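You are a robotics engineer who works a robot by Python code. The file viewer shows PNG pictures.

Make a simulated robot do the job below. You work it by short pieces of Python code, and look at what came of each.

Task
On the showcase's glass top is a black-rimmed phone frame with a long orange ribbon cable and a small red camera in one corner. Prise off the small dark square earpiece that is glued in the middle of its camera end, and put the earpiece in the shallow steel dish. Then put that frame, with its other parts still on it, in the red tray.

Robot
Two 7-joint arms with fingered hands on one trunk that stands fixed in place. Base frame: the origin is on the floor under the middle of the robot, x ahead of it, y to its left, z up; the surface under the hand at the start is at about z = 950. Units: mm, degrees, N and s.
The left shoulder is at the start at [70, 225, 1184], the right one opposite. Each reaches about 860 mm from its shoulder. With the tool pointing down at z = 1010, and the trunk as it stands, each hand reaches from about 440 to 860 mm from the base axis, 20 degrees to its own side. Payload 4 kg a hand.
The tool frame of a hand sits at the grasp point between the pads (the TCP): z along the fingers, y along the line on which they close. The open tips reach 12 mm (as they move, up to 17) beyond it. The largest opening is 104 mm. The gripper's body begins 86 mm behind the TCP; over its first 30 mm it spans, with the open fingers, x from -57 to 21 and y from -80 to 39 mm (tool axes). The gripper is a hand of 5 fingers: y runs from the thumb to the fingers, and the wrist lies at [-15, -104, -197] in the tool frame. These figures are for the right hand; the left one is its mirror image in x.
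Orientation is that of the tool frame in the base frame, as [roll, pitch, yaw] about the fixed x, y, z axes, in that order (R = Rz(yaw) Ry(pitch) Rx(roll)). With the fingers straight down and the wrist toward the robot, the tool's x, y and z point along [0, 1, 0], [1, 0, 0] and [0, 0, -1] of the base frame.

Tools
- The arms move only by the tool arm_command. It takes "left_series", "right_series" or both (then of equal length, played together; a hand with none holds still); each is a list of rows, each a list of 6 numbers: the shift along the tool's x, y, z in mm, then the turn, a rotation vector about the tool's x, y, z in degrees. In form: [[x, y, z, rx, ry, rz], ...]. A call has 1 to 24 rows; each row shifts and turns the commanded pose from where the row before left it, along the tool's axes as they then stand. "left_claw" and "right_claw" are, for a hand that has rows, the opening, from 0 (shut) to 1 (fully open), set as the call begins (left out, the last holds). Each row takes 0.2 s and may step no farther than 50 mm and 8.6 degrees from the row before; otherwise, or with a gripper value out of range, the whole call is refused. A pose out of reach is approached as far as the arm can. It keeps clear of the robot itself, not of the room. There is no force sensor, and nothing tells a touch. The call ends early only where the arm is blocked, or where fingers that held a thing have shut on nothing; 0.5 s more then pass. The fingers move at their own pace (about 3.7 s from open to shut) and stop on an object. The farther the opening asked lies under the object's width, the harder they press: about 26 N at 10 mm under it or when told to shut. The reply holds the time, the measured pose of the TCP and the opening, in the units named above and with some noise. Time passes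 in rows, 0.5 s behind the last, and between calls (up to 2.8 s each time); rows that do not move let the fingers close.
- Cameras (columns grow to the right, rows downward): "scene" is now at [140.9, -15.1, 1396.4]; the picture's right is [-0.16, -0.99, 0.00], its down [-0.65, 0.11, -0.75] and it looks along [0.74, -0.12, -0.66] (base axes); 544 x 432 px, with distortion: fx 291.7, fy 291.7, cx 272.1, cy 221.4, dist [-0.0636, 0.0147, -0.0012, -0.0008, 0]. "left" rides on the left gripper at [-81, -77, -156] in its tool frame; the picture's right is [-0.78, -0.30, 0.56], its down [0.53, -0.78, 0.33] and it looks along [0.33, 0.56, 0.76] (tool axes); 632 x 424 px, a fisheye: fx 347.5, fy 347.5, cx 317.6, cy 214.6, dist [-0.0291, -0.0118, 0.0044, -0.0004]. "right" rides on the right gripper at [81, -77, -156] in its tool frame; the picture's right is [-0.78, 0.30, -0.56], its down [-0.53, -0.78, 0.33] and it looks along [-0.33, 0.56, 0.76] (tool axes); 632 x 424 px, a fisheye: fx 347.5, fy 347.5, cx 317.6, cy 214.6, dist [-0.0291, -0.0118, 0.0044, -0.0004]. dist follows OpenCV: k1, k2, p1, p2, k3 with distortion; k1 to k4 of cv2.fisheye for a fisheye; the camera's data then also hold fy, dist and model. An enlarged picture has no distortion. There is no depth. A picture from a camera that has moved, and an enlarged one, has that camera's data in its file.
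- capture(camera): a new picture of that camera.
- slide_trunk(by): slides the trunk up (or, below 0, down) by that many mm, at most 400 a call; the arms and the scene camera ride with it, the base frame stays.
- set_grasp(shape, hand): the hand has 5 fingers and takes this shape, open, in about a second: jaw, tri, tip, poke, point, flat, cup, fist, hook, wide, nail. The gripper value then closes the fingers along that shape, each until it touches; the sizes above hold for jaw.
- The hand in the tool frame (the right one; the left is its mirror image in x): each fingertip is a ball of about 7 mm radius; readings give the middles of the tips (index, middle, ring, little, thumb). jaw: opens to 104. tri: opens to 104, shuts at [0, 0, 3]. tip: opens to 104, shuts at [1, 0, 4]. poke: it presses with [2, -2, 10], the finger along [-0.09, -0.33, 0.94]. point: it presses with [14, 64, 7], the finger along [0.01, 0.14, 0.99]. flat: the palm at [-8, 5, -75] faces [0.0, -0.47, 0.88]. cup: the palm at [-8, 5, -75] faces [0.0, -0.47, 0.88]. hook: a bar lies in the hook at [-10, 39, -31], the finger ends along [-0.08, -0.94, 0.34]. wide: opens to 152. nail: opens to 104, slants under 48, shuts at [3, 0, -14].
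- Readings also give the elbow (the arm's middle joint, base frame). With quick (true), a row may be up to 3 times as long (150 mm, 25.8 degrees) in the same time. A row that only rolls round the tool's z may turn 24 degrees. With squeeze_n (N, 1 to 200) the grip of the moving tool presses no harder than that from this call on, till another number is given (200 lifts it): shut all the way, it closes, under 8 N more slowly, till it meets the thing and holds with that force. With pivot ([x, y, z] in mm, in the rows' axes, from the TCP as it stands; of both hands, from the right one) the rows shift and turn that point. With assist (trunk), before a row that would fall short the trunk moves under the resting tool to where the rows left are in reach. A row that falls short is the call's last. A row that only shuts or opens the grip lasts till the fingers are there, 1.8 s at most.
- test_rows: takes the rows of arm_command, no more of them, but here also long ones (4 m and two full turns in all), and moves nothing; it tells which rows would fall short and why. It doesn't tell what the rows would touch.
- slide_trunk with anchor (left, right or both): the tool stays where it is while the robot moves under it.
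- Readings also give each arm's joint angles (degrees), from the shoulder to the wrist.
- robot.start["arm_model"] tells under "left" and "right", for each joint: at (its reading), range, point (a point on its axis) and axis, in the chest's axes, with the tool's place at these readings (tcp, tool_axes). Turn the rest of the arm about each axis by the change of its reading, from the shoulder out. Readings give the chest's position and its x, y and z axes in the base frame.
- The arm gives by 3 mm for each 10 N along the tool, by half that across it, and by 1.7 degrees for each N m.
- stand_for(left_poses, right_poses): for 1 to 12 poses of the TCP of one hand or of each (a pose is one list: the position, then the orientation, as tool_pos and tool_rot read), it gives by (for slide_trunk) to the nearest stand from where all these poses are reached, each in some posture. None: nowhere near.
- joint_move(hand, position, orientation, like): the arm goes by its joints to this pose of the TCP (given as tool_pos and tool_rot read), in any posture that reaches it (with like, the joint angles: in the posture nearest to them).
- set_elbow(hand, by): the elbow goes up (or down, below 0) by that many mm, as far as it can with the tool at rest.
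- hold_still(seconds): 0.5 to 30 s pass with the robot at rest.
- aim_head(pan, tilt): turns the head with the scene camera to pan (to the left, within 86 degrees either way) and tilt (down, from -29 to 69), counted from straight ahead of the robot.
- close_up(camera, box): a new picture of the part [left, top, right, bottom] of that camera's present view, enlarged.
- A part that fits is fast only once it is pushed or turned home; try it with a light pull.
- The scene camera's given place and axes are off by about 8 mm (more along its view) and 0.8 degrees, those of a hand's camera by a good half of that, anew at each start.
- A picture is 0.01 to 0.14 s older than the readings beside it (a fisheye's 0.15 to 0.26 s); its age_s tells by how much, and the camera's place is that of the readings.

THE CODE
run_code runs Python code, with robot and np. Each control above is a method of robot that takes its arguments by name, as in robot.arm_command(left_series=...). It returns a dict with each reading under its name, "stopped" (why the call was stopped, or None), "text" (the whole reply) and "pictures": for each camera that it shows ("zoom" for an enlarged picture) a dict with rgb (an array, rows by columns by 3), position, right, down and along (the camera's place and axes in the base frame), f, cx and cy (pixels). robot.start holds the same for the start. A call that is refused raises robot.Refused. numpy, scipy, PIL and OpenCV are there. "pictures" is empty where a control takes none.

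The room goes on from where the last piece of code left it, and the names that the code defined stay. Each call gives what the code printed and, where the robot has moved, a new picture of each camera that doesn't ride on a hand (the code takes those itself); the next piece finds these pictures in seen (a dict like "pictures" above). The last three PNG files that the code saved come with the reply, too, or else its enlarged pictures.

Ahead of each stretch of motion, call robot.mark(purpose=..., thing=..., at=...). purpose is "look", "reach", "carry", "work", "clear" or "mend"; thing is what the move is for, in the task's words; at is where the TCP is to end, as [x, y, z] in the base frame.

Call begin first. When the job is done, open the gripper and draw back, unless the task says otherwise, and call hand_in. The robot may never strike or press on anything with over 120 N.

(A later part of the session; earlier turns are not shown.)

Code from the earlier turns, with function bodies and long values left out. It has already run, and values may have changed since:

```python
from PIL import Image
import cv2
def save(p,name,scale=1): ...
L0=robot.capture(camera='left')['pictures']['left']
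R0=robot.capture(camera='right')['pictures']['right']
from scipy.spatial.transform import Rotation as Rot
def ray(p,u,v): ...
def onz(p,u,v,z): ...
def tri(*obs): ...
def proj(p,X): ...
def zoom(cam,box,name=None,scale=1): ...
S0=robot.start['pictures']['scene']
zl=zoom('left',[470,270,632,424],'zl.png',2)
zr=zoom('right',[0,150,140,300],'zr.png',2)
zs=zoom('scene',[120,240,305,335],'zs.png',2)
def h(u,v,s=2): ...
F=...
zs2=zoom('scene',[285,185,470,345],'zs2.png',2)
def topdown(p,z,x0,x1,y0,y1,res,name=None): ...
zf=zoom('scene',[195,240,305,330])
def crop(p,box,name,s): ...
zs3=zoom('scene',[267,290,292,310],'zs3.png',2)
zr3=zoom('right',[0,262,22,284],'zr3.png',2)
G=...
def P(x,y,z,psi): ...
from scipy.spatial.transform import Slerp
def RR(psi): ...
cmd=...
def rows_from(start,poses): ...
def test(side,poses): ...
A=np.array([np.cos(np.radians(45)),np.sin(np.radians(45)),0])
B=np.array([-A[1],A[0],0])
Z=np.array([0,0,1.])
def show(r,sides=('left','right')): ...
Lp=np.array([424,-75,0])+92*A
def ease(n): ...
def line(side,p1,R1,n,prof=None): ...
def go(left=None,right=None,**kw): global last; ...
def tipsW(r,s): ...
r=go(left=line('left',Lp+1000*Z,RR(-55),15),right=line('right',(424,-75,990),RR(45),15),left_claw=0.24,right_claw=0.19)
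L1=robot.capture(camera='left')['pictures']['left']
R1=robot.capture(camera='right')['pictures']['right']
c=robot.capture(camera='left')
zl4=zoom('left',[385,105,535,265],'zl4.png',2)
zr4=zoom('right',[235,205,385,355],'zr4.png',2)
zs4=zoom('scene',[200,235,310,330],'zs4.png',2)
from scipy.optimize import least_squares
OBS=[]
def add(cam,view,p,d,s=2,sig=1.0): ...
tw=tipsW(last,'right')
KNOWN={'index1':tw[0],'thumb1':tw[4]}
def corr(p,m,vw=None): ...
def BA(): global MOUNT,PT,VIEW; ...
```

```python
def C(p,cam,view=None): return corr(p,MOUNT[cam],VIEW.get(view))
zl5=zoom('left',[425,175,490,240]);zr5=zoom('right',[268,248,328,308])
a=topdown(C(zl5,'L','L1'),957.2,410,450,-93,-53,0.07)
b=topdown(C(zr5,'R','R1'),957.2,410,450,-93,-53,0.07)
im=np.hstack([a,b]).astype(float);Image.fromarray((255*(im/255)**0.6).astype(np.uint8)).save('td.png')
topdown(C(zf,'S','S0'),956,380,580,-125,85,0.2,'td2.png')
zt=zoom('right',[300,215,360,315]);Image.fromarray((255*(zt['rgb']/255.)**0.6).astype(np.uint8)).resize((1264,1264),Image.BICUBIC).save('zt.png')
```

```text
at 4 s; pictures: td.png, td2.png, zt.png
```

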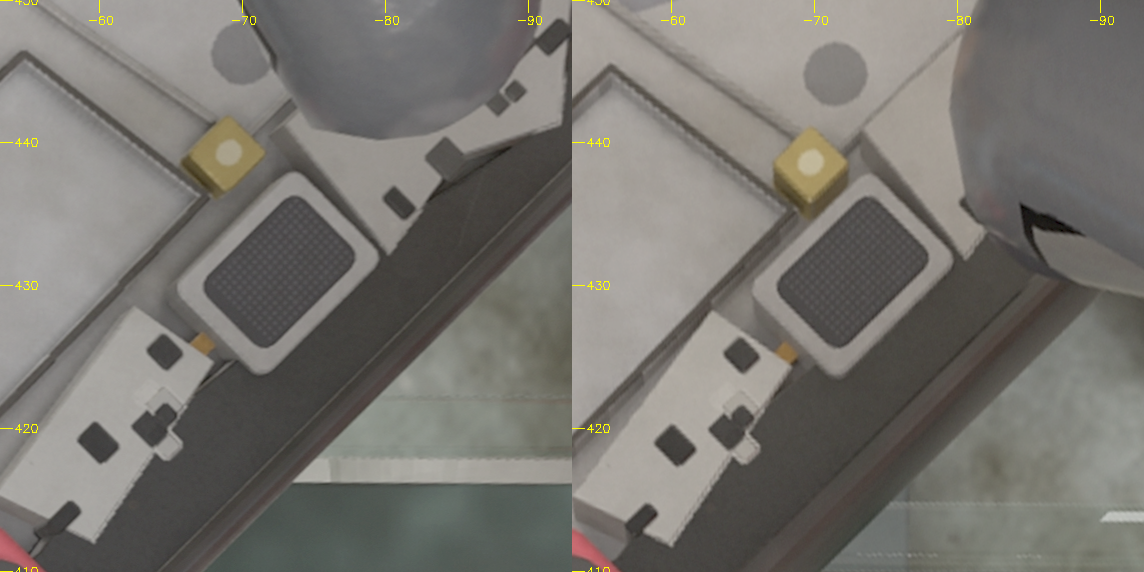

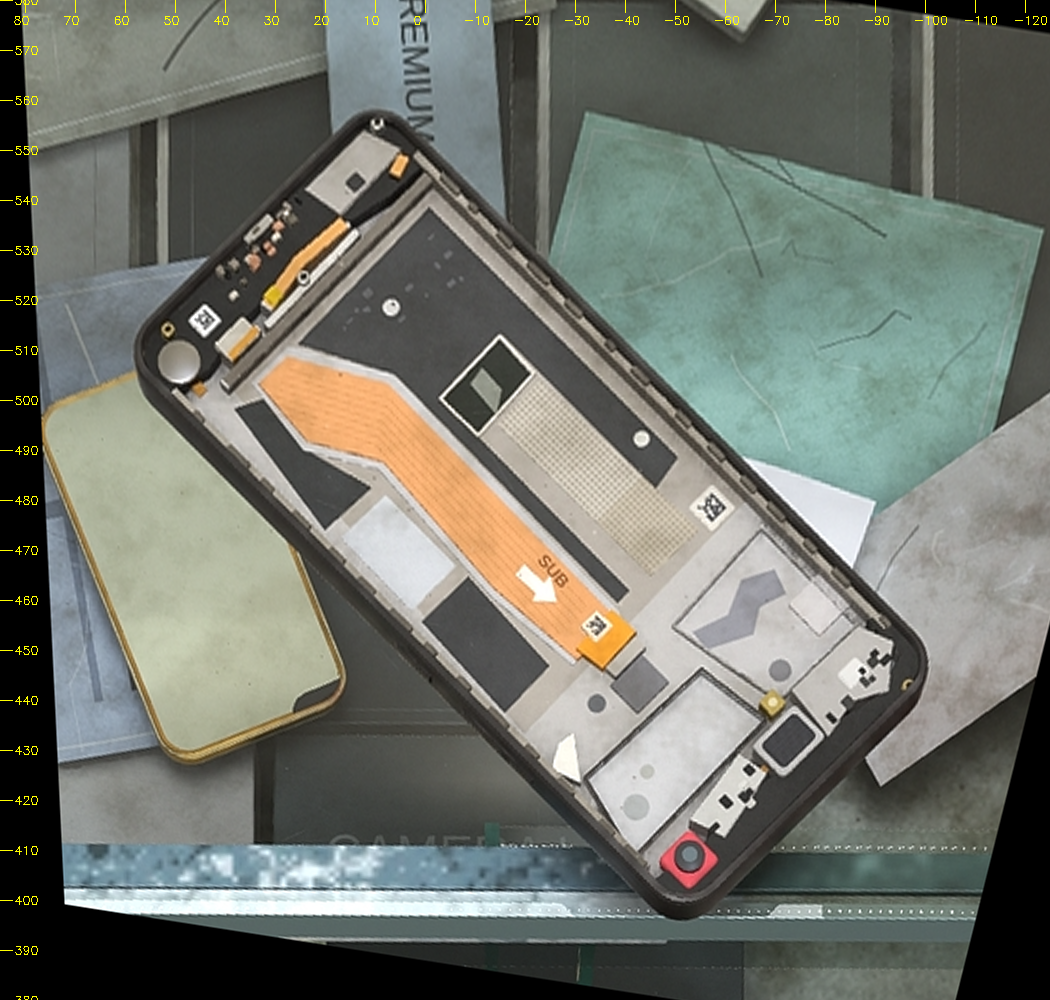

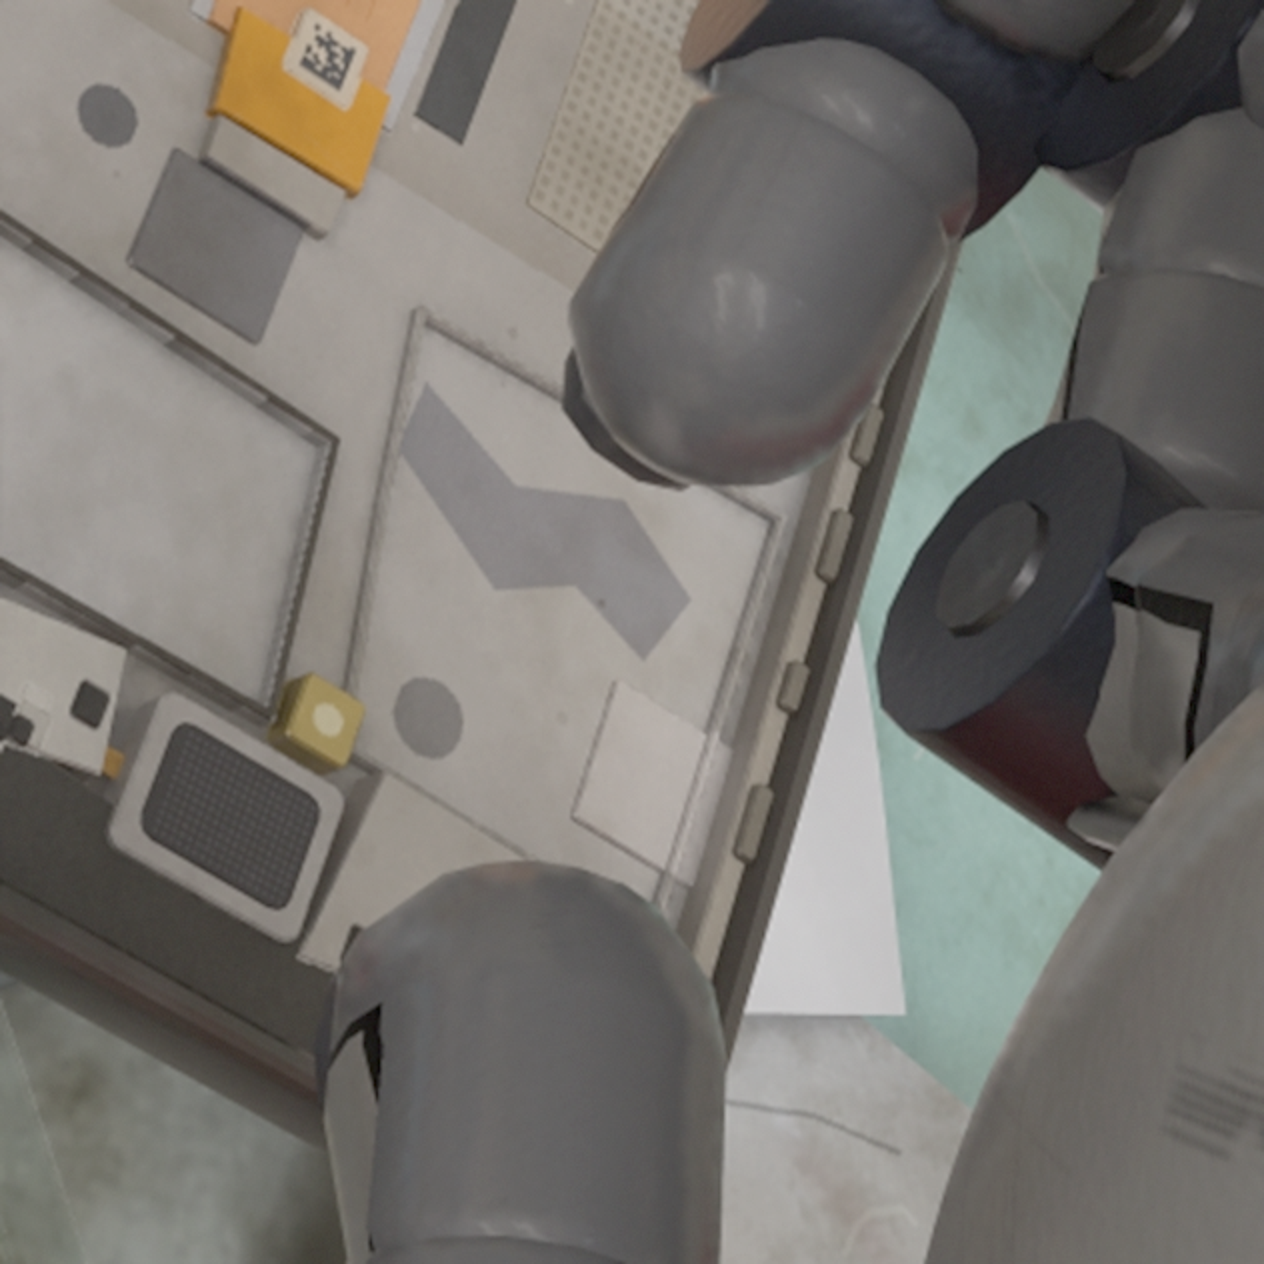

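```python
def gsave(p,name,s=2,g=0.6,pts=None):
    im=Image.fromarray((255*(p['rgb']/255.)**g).astype(np.uint8));im=np.array(im.resize((im.width*s,im.height*s),Image.BICUBIC))
    if pts is not None:
        for u,v in pts: cv2.circle(im,(int((u+.5)*s),int((v+.5)*s)),2,(255,0,0),-1)
    Image.fromarray(im).save(name)
zl6=zoom('left',[450,110,505,170]);zl7=zoom('left',[400,170,455,225]);zs6=zoom('scene',[255,268,300,304])
def ring(p,c,rad):
    d=c-p['position'];d/=np.linalg.norm(d);e1=np.cross(d,Z);e1/=np.linalg.norm(e1);e2=np.cross(d,e1)
    t=np.linspace(0,2*np.pi,40);return proj(p,np.vstack([c+rad*(np.outer(np.cos(t),e1)+np.outer(np.sin(t),e2)),c,c-rad*Z]))
gsave(zl6,'a.png',pts=ring(C(zl6,'L','L1'),PT['thumb1'],7.7))
gsave(zl7,'b.png',pts=ring(C(zl7,'L','L1'),PT['index1'],6.8))
gsave(zs6,'c.png',pts=np.vstack([ring(C(zs6,'S','S0'),PT['index1'],6.8),ring(C(zs6,'S','S0'),PT['thumb1'],7.7)]))
```

```text
at 4 s; pictures: a.png, b.png, c.png
```

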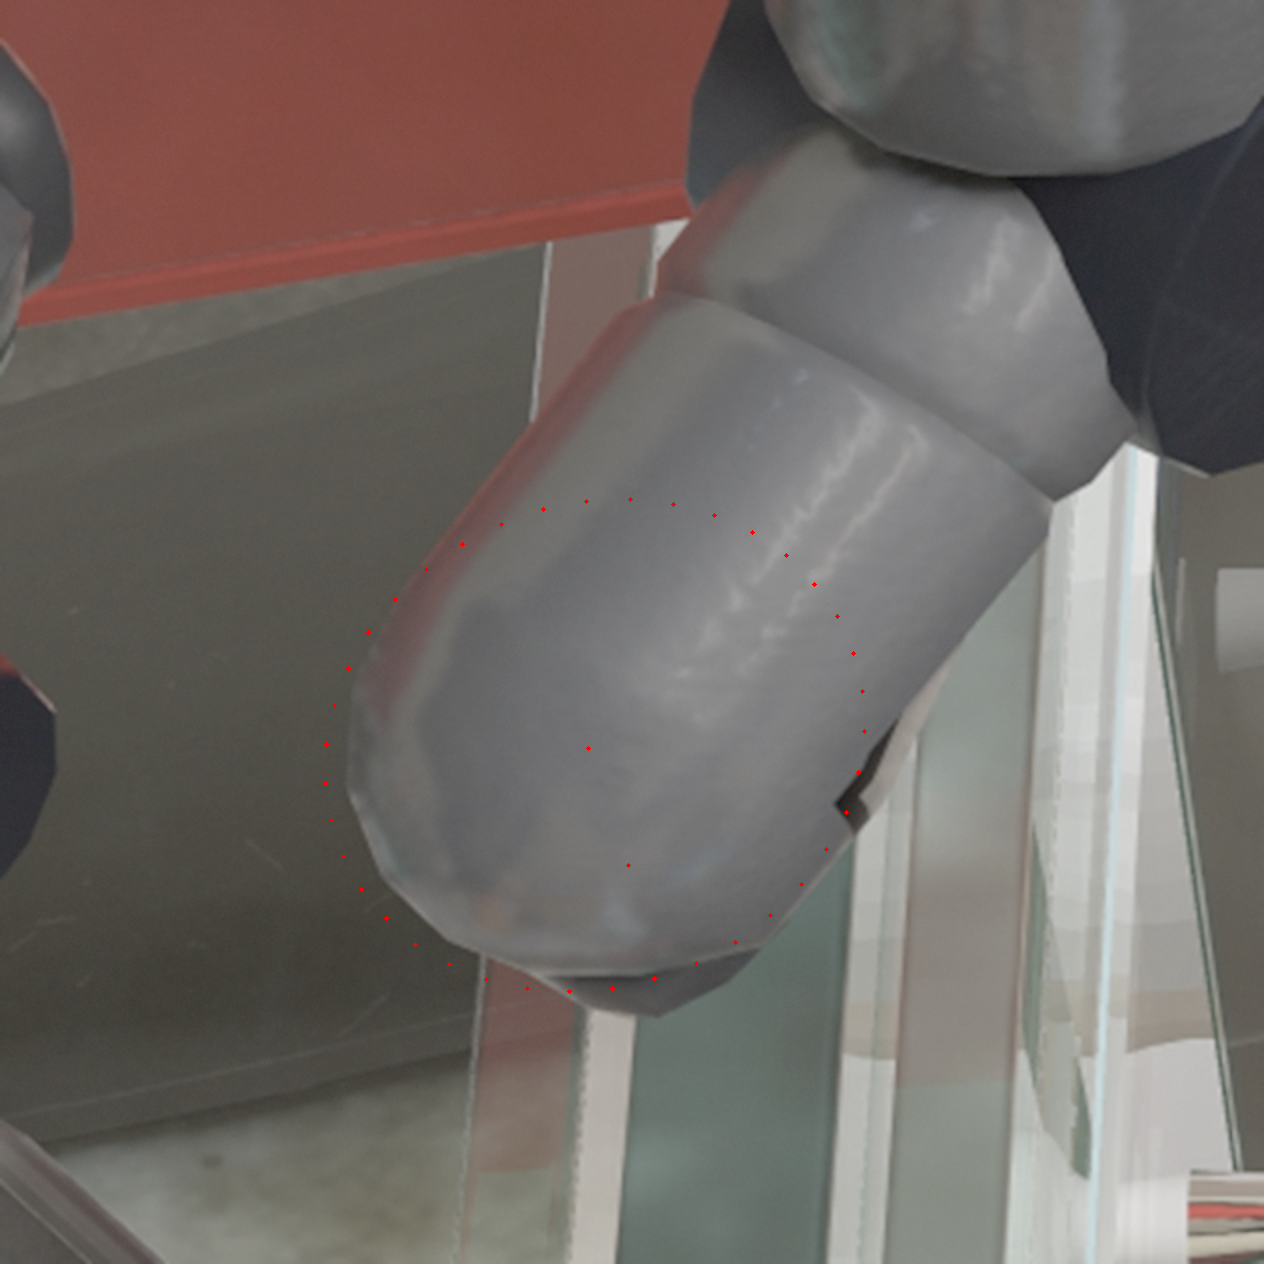

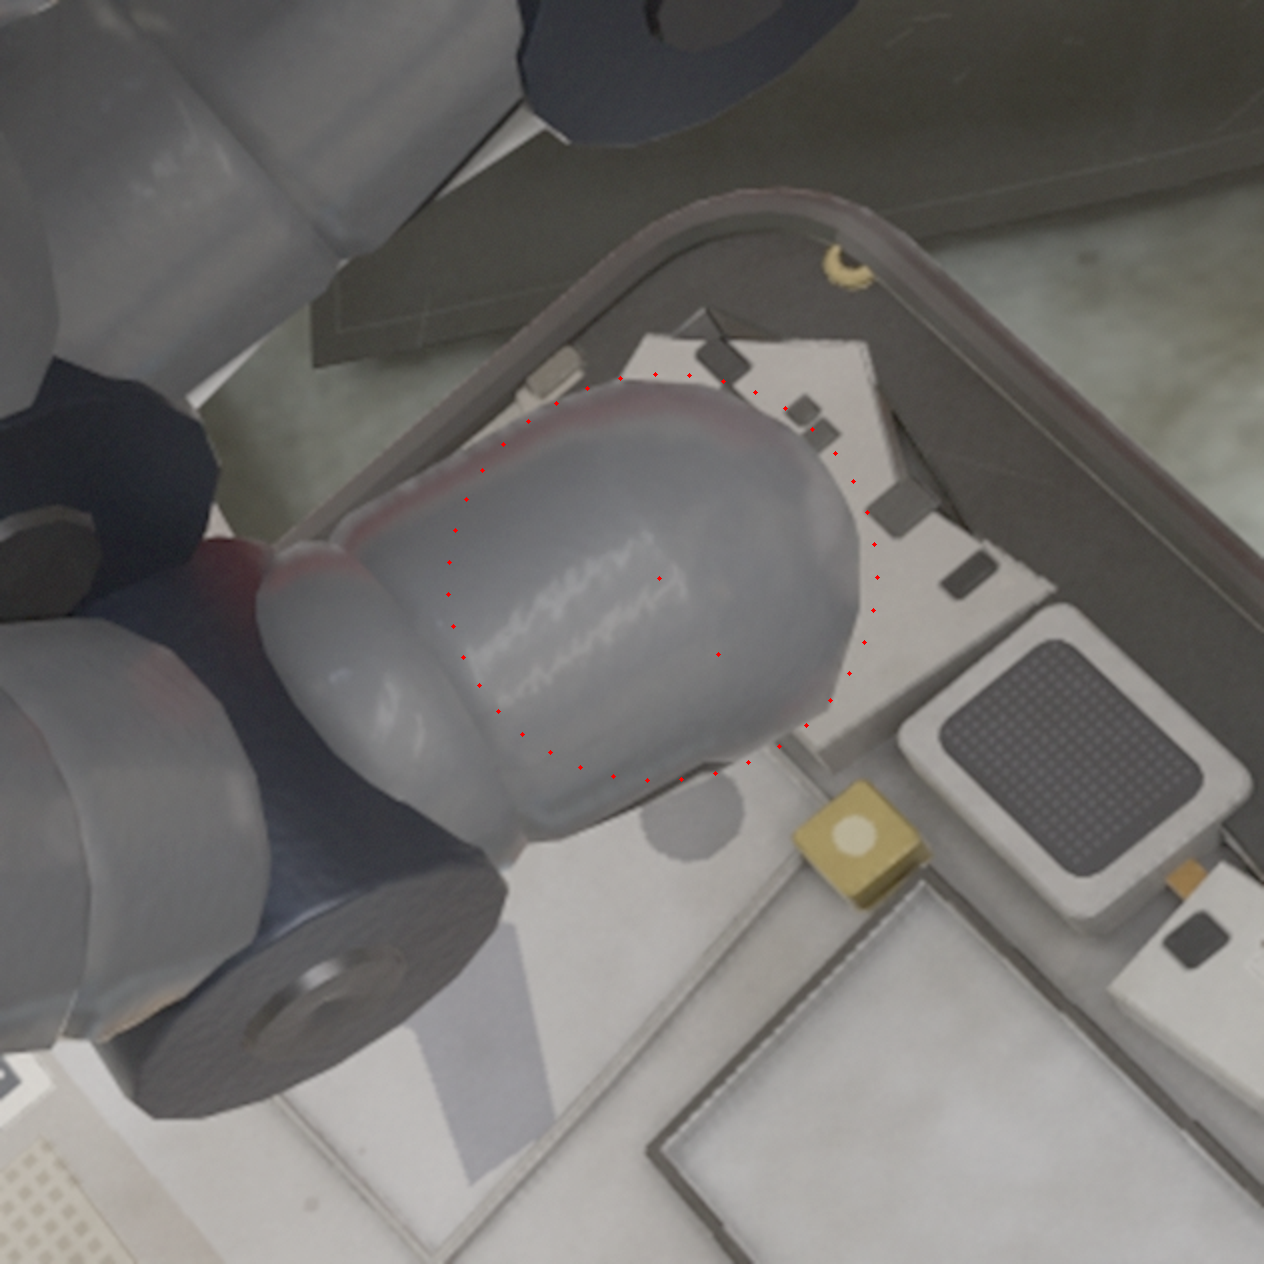

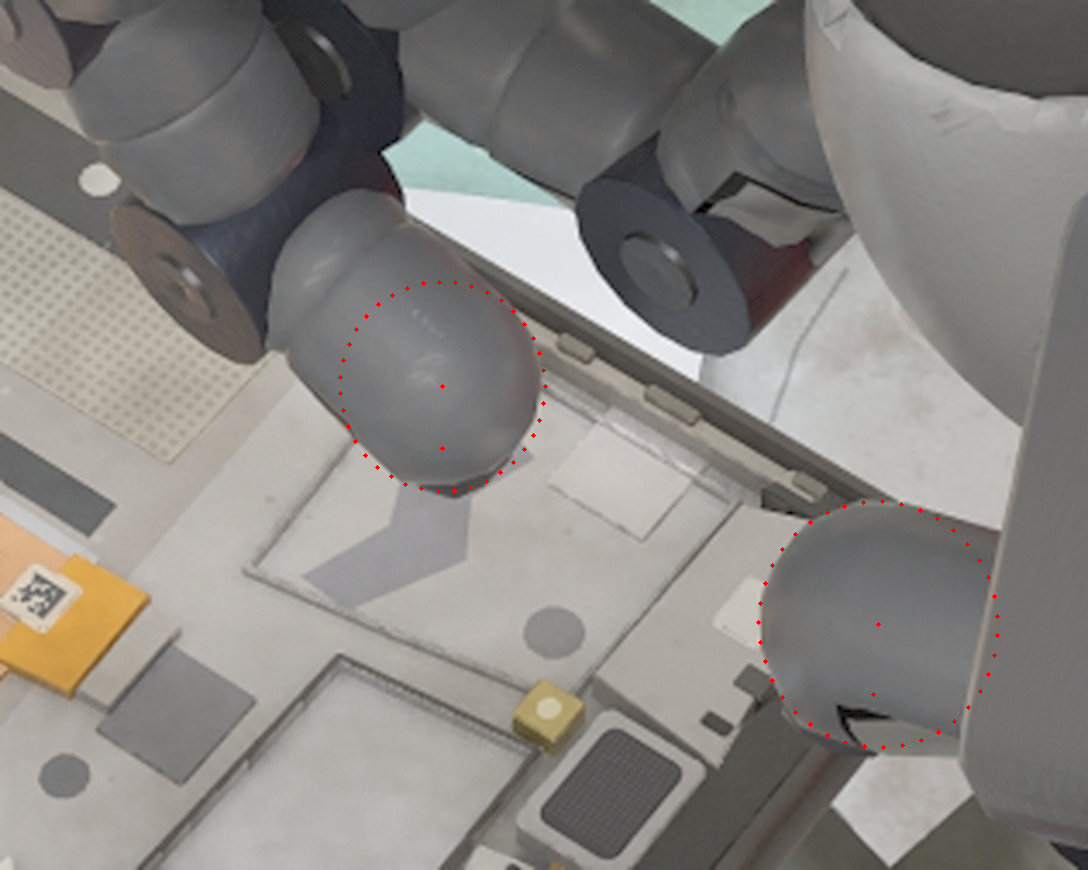

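```python
def ab(X,o): d=X-o; return np.array([d@A,d@B,d[2]])
Lc=lambda p:C(p,'L','L1');Rc=lambda p:C(p,'R','R1');Sc=lambda p:C(p,'S','S0')
X,e=tri((Rc(zt),*h(563,405)),(Sc(zs6),*h(455,497)));print('idx nail corner',ab(X,PT['index1']),e)
print('idx far corner',ab(onz(Rc(zt),*h(688,487),X[2]),PT['index1']))
X,e=tri((Lc(zl7),*h(325,1005)),(Sc(zs6),*h(185,285)));print('idx DIP',ab(X,PT['index1']),e)
X,e=tri((Lc(zl4),*h(1055,132)),(Rc(zr4),*h(585,1065)));print('th IP',ab(X,PT['thumb1']),e)
for dz in(-5,-6,-7,-8,-9): print(dz,ab(onz(Lc(zl6),*h(658,1016),PT['thumb1'][2]+dz),PT['thumb1']),ab(onz(Sc(zs6),*h(800,730),PT['thumb1'][2]+dz),PT['thumb1']),ab(onz(Rc(zt),*h(563,405),PT['index1'][2]+dz),PT['index1']),ab(onz(Rc(zt),*h(688,487),PT['index1'][2]+dz),PT['index1']))
# profiles across the rim
E=PT['ear']
def strip(p,z,a0=-18,a1=14,b0=-10,b1=10,res=0.03):
    aa,bb=np.meshgrid(np.arange(a0,a1,res),np.arange(b0,b1,0.1))
    X=np.array([E[0],E[1],z])+aa.reshape(-1,1)*A+bb.reshape(-1,1)*B
    uv=proj(p,X).reshape(*aa.shape,2).astype(np.float32)
    im=cv2.remap((255*(p['rgb']/255.)**0.55).astype(np.uint8),uv[...,0],uv[...,1],cv2.INTER_CUBIC)
    for a in range(a0,a1,2): c=int((a-a0)/res);cv2.line(im,(c,0),(c,10),(255,255,0));cv2.putText(im,str(a),(c-8,22),0,.4,(255,255,0))
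    return im
Image.fromarray(np.vstack([strip(Lc(zl5),957.2),strip(Rc(zr5),957.2),strip(Sc(zs3),957.2),strip(C(zr3,'R','R0'),957.2)])).save('a.png')
for p in (Lc(zl5),Rc(zr5),Sc(zs3),C(zr3,'R','R0')): print(ab(p['position'],E))
```

```text
idx nail corner [-2.6  2.2 -7.9] [0.1 0.1]
idx far corner [-2.8 -5.  -7.9]
idx DIP [17.3  5.6  3.2] [0.2 0.2]
th IP [-22.8   6.9   6.8] [0. 0.]
-5 [ 3.9  6.3 -5. ] [ 1.3  6.7 -5. ] [-4.5  3.8 -5. ] [-4.6 -3.4 -5. ]
-6 [ 3.6  5.8 -6. ] [ 1.7  6.1 -6. ] [-3.9  3.3 -6. ] [-4. -4. -6.]
-7 [ 3.4  5.3 -7. ] [ 2.   5.5 -7. ] [-3.3  2.8 -7. ] [-3.3 -4.5 -7. ]
-8 [ 3.1  4.8 -8. ] [ 2.4  4.9 -8. ] [-2.6  2.2 -8. ] [-2.7 -5.1 -8. ]
-9 [ 2.8  4.3 -9. ] [ 2.7  4.3 -9. ] [-2.   1.7 -9. ] [-2.1 -5.6 -9. ]
[ 17.9  88.4 194.5]
[-84.6  85.7 188. ]
[-155.8  238.   426.5]
[-121.1 -125.3  484.3]
at 4 s; pictures: a.png
```

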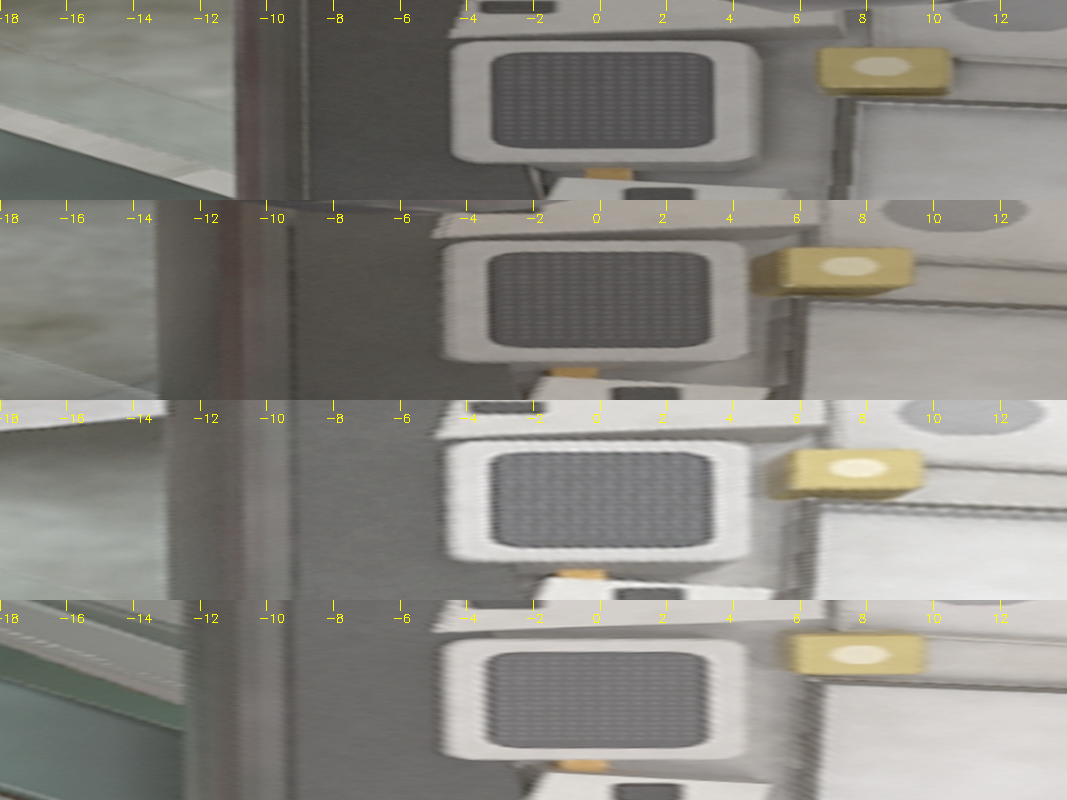

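```python
def meas(s,r=None):
    r=r or last; return np.array(r[s+'_tool_pos'],float),Rot.from_euler('xyz',r[s+'_tool_rot'],degrees=True)
def aim(s,p): return np.array(p,float)+cmd[s][0]-meas(s)[0]
E0=np.array([E[0],E[1],0])
lt=E0+91*A+961*Z; rt=E0-2.1*B-0.45*A+955*Z
robot.mark(purpose='reach',thing='earpiece (right hand) and phone frame (left hand, to hold it)',at=rt.round(1).tolist())
r=go(left=line('left',aim('left',lt),RR(-55),8),right=line('right',aim('right',rt),RR(45.3),8),right_claw=0.075)
show(r)
L2=robot.capture(camera='left')['pictures']['left'];R2=robot.capture(camera='right')['pictures']['right']
def zoomat(cam,X,half,full=None):
    p=full or robot.capture(camera=cam)['pictures'][cam]
    u,v=proj(C(p,cam[0].upper()),X)[0];H,W=p['rgb'].shape[:2]
    return zoom(cam,[max(0,u-half),max(0,v-half),min(W,u+half),min(H,v+half)])
zl8=zoomat('left',E+5*Z,45,L2);zr8=zoomat('right',E+5*Z,45,R2);zs8=zoomat('scene',E+5*Z,25)
gsave(zl8,'a.png');gsave(zr8,'b.png');gsave(zs8,'c.png')
print(tipsW(r,'right')[[0,4]],[ab(t,E) for t in tipsW(r,'right')[[0,4]]]);print(tipsW(r,'left'))
```

```text
t 7.2 stopped None
left [495.3, -8.3, 966.3] [179.8, 0.1, 34.9] w 24.4 cmd [495.  -6. 961.]
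   tips [[-6.0, 19.3, 4.4], [11.5, 19.7, 4.0], [27.1, 20.2, 0.4], [42.7, 22.4, -12.5], [0.1, -20.3, 4.3]]
   q [68.3, 29.3, -68.0, 109.3, 63.2, -71.0, 19.6] elbow [346.7, 371.2, 1082.0]
right [433.5, -74.9, 956.5] [-179.9, 0.1, 135.2] w 8.2 cmd [433.8 -74.6 954.3]
   tips [[3.1, 11.1, -13.5], [-9.1, -4.4, -46.9], [-24.9, -6.8, -55.0], [-35.4, -8.0, -62.0], [1.6, -11.9, -14.1]]
   q [68.5, 47.4, -72.8, 129.3, -121.4, 69.2, -144.2] elbow [293.4, -455.5, 1102.5]
chest [-1.0, -0.3, 1183.8]
[[439.1 -64.8 970. ]
 [424.  -82.2 970.6]] [array([11.3, -0.3, 12.8]), array([-11.7,  -1.9,  13.5])]
[[501.4 -27.6 962. ]
 [516.  -17.9 962.3]
 [529.1  -9.4 965.9]
 [543.1  -2.2 978.8]
 [483.8   8.4 961.9]]
at 7 s; pictures: scene, a.png, b.png, c.png
```

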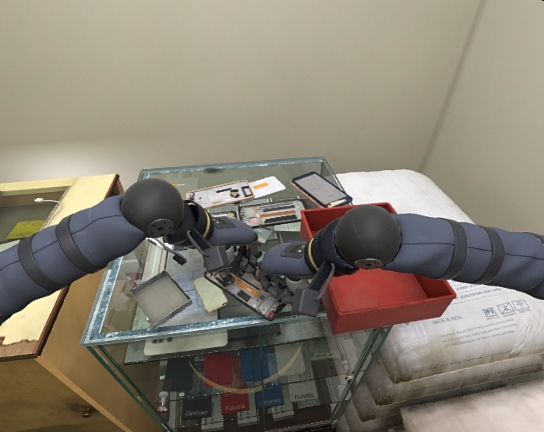

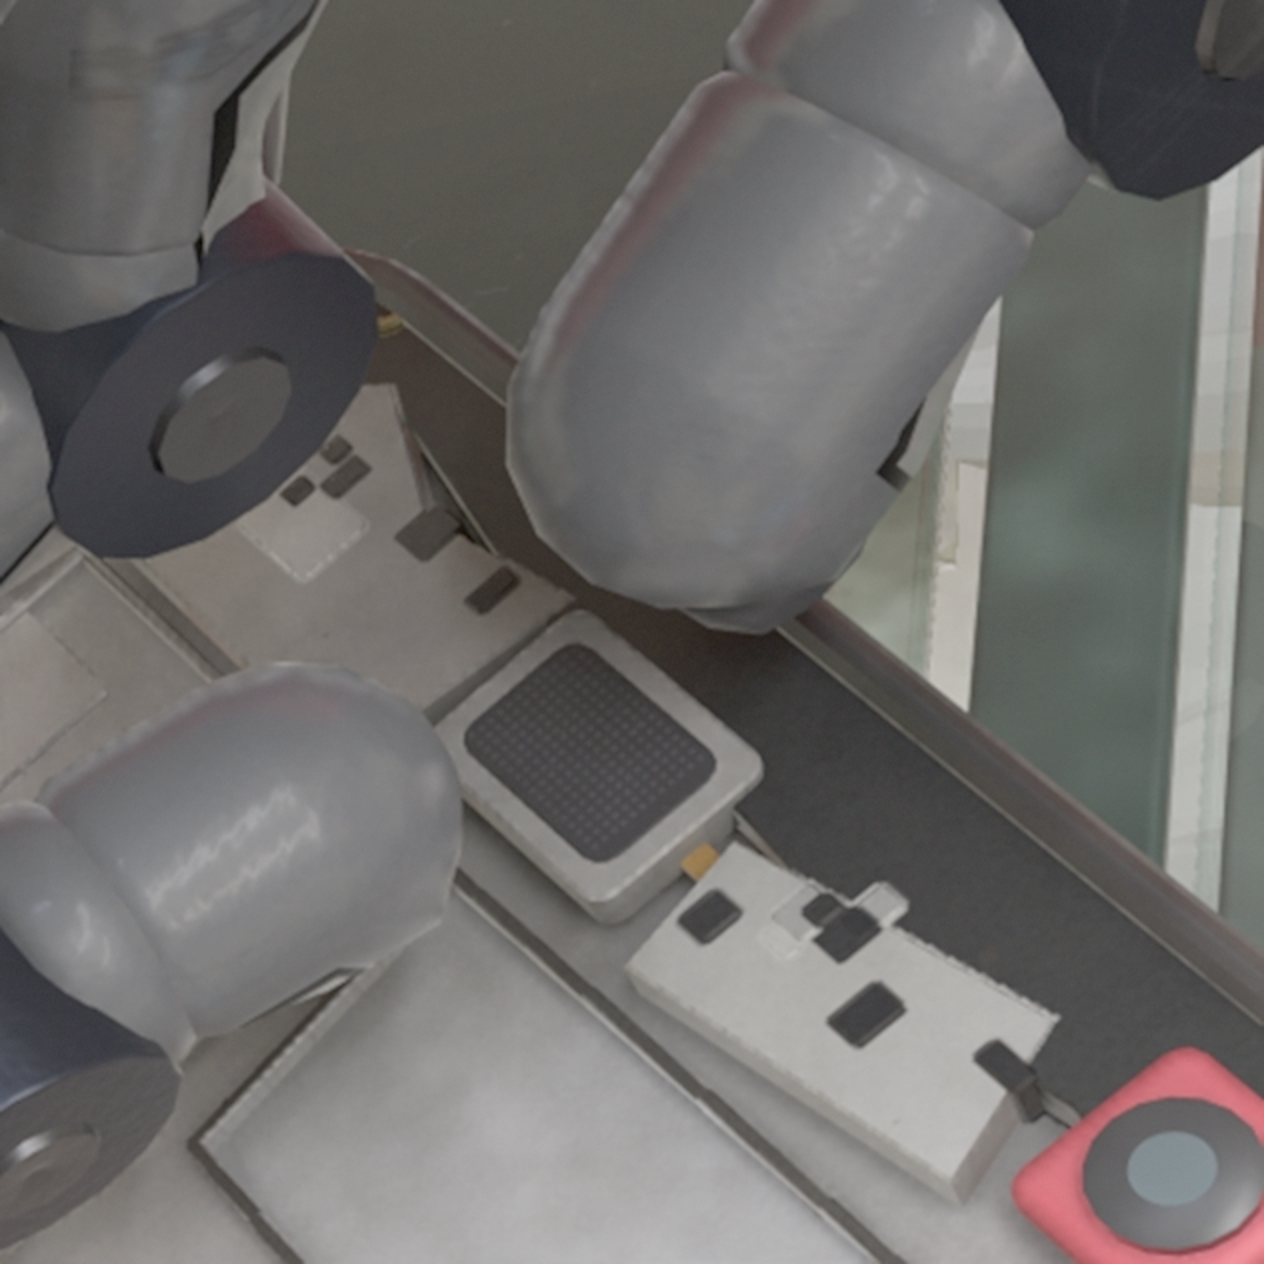

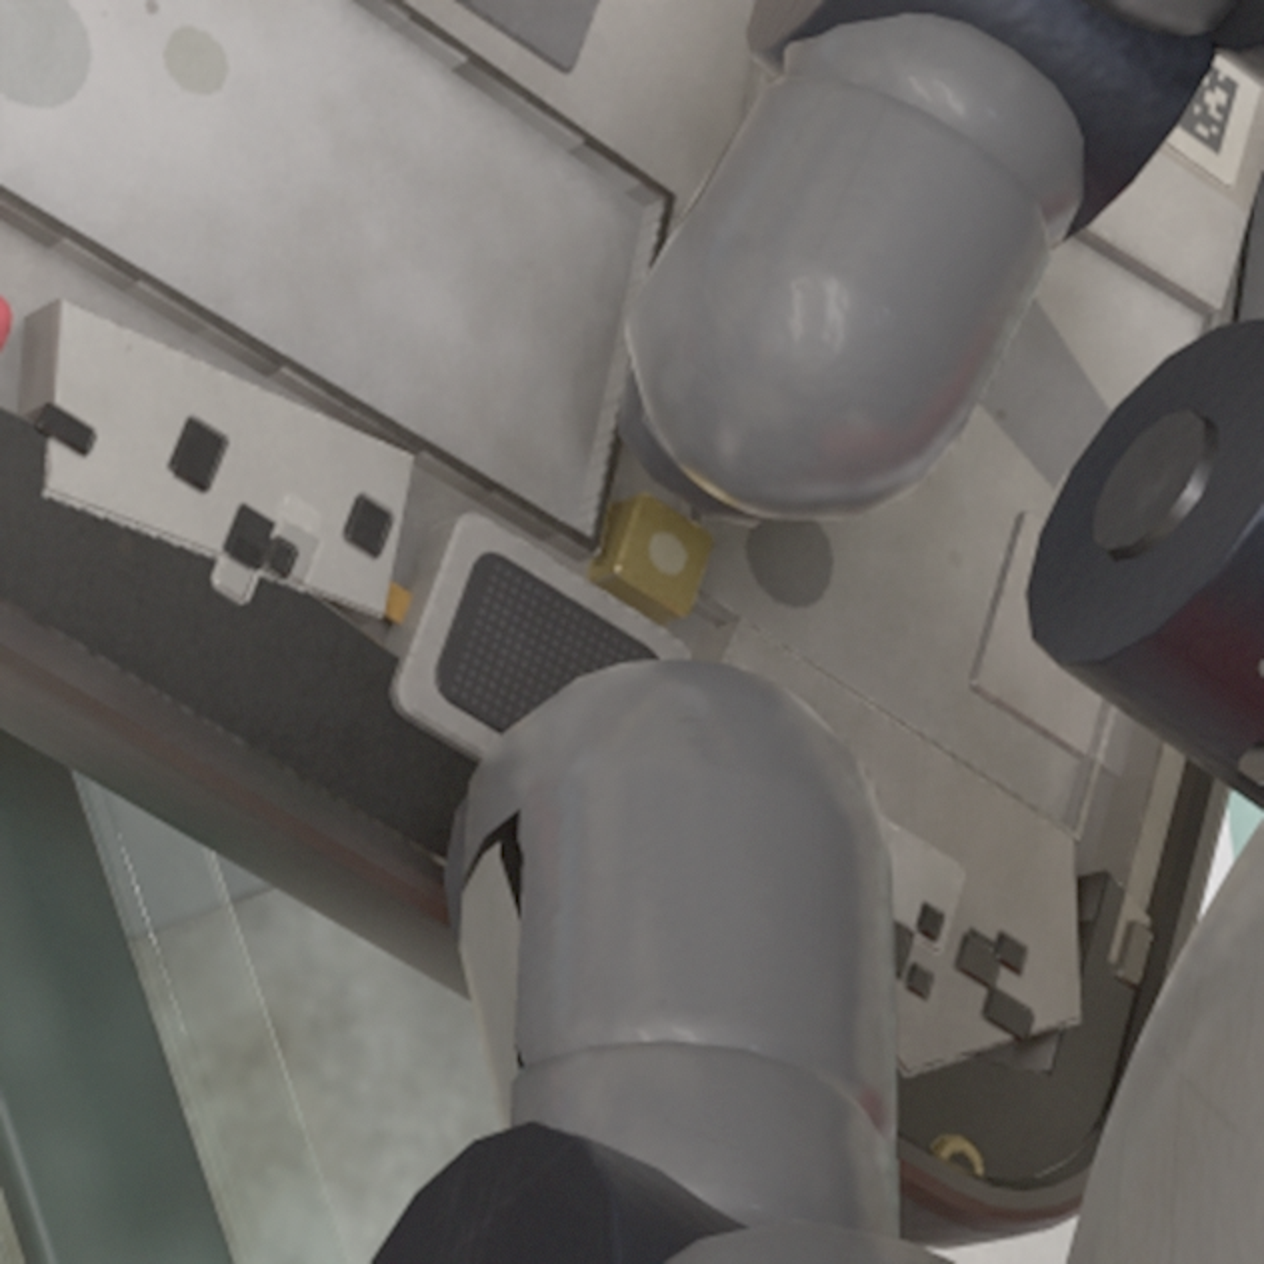

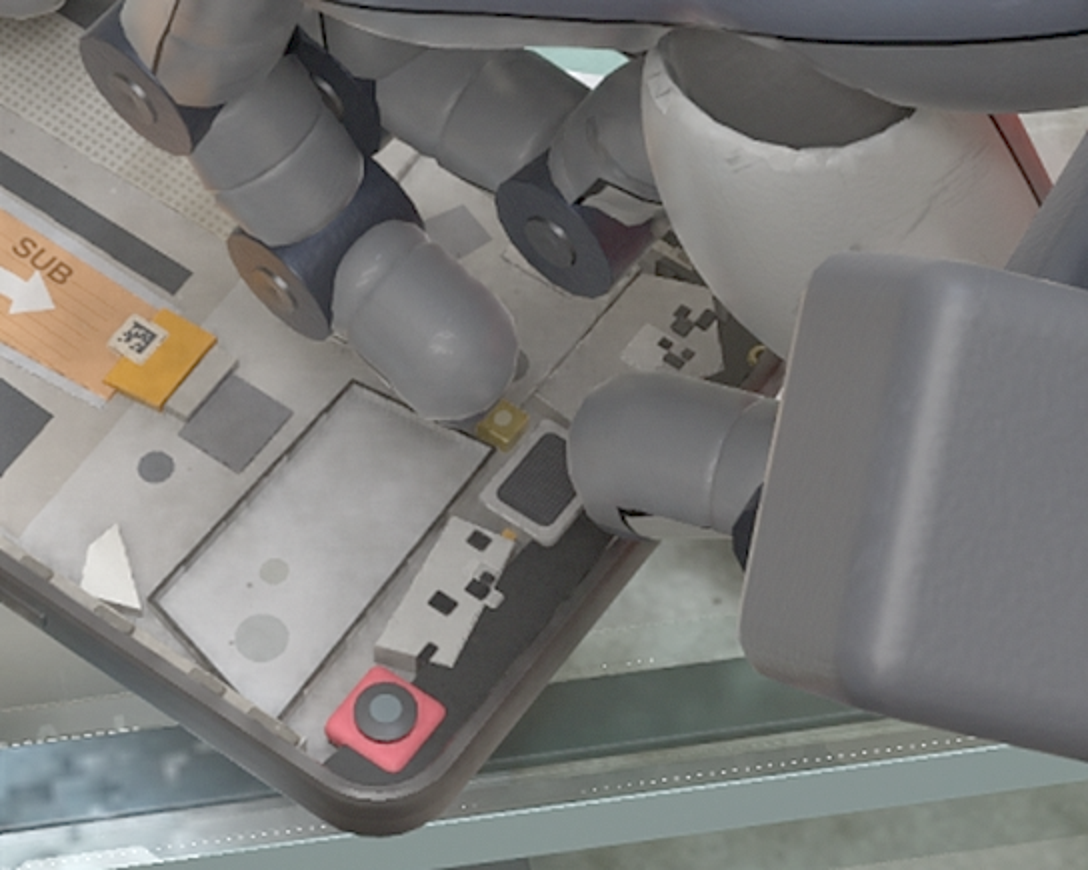

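```python
def reg(p,cam,d,s=2):
    q=C(p,cam);X=np.array([PT[k] for k in d]);uv=np.array([h(*v,s) for v in d.values()])
    def f(x): return np.r_[(proj(corr(q,np.zeros(6),x),X)-uv).ravel(),x/np.array([.7,.7,.7,.15,.15,.15])]
    so=least_squares(f,np.zeros(6));print(cam,'reg',so.x,'rms',np.sqrt(np.mean(so.fun[:-6]**2)).round(2));return corr(q,np.zeros(6),so.x)
pl=reg(zl8,'L',{'ear':(589,751),'chipA':(709,916),'chipB':(866,1014),'chipC':(492,589),'cam':(1172,1168),'pc1':(626,968)})
pr=reg(zr8,'R',{'gold':(668,552),'chipA':(368,525),'chipB':(198,453),'greenc':(196,60),'greyc':(790,562),'pc1':(413,457)})
ps=reg(zs8,'S',{'gold':(503,418),'chipA':(478,540),'chipB':(443,602),'greenc':(274,571),'cam':(385,708),'darkc':(155,466),'qro':(138,339)})
X,e=tri((pl,*h(712,410)),(pr,*h(683,865)),(ps,*h(643,451)));print('thumb',ab(X,E),e)
X,e=tri((pl,*h(302,822)),(pr,*h(805,345)),(ps,*h(448,352)));print('index',ab(X,E),e)
for dz in (3,4,5,6): print(dz,'th corner',ab(onz(pl,*h(765,632),E[2]+dz),E),'th front',ab(onz(pl,*h(715,627),E[2]+dz),E),'ix corner',ab(onz(pr,*h(619,432),E[2]+dz),E),ab(onz(pr,*h(755,524),E[2]+dz),E),'front',ab(onz(pr,*h(680,495),E[2]+dz),E))
```

```text
L reg [-0.4 -0.9 -0.4 -0.1  0.1 -0.1] rms 0.72
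R reg [ 0.7  0.4  0.   0.1 -0.1  0.2] rms 0.76
S reg [ 0.  0. -0.  0. -0. -0.] rms 0.29
thumb [-10.7  -0.4  13.9] [0.  0.1 0.1]
index [11.5  0.7 12.6] [0.  0.1 0.2]
3 th corner [-7.8  2.8  3. ] th front [-6.7  1.   3. ] ix corner [9.3 2.1 3. ] [ 9.1 -5.   3. ] front [ 8.4 -1.4  3. ]
4 th corner [-7.6  3.3  4. ] th front [-6.5  1.6  4. ] ix corner [8.7 2.7 4. ] [ 8.5 -4.5  4. ] front [ 7.8 -0.8  4. ]
5 th corner [-7.4  3.8  5. ] th front [-6.3  2.2  5. ] ix corner [8.1 3.2 5. ] [ 7.9 -3.9  5. ] front [ 7.2 -0.3  5. ]
6 th corner [-7.1  4.4  6. ] th front [-6.1  2.7  6. ] ix corner [7.5 3.7 6. ] [ 7.4 -3.4  6. ] front [6.6 0.2 6. ]
at 7 s; pictures: none, as the robot has not moved
```

```python
rt=cmd['right'][0]-0.4*A+0.2*B-8.2*Z
robot.mark(purpose='reach',thing='earpiece',at=rt.round(1).tolist())
r=go(right=line('right',rt,cmd['right'][1],4))
show(r)
def look(dz=3,X=None):
    global zl9,zr9,zs9
    X=E+dz*Z if X is None else X
    zl9=zoomat('left',X,45);zr9=zoomat('right',X,45);zs9=zoomat('scene',X,25)
    gsave(zl9,'a.png');gsave(zr9,'b.png');gsave(zs9,'c.png')
    print([ab(t,E) for t in tipsW(last,'right')[[0,4]]])
look()
```

```text
t 8.3 stopped None
left [495.1, -8.3, 966.1] [179.7, 0.0, 35.0] w 25.2 cmd [495.  -6. 961.]
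   tips [[-6.0, 19.3, 4.4], [10.9, 19.0, 4.4], [27.1, 20.2, 0.4], [42.7, 22.4, -12.5], [0.1, -20.3, 4.3]]
   q [68.2, 29.3, -68.0, 109.4, 63.0, -70.9, 19.7] elbow [345.6, 368.0, 1082.8]
right [434.7, -74.6, 949.9] [-180.0, 0.1, 135.2] w 8.7 cmd [433.4 -74.7 946.1]
   tips [[3.1, 11.1, -13.5], [-9.1, -4.4, -46.9], [-24.9, -6.8, -55.0], [-35.4, -8.0, -62.0], [2.0, -12.0, -16.5]]
   q [67.8, 47.5, -73.2, 129.1, -122.4, 68.4, -144.5] elbow [290.4, -455.8, 1099.7]
chest [-1.3, -0.5, 1183.9]
[array([12.3, -0.9,  6.2]), array([-10.8,  -2.1,   9.2])]
at 8 s; pictures: scene, a.png, b.png, c.png
```

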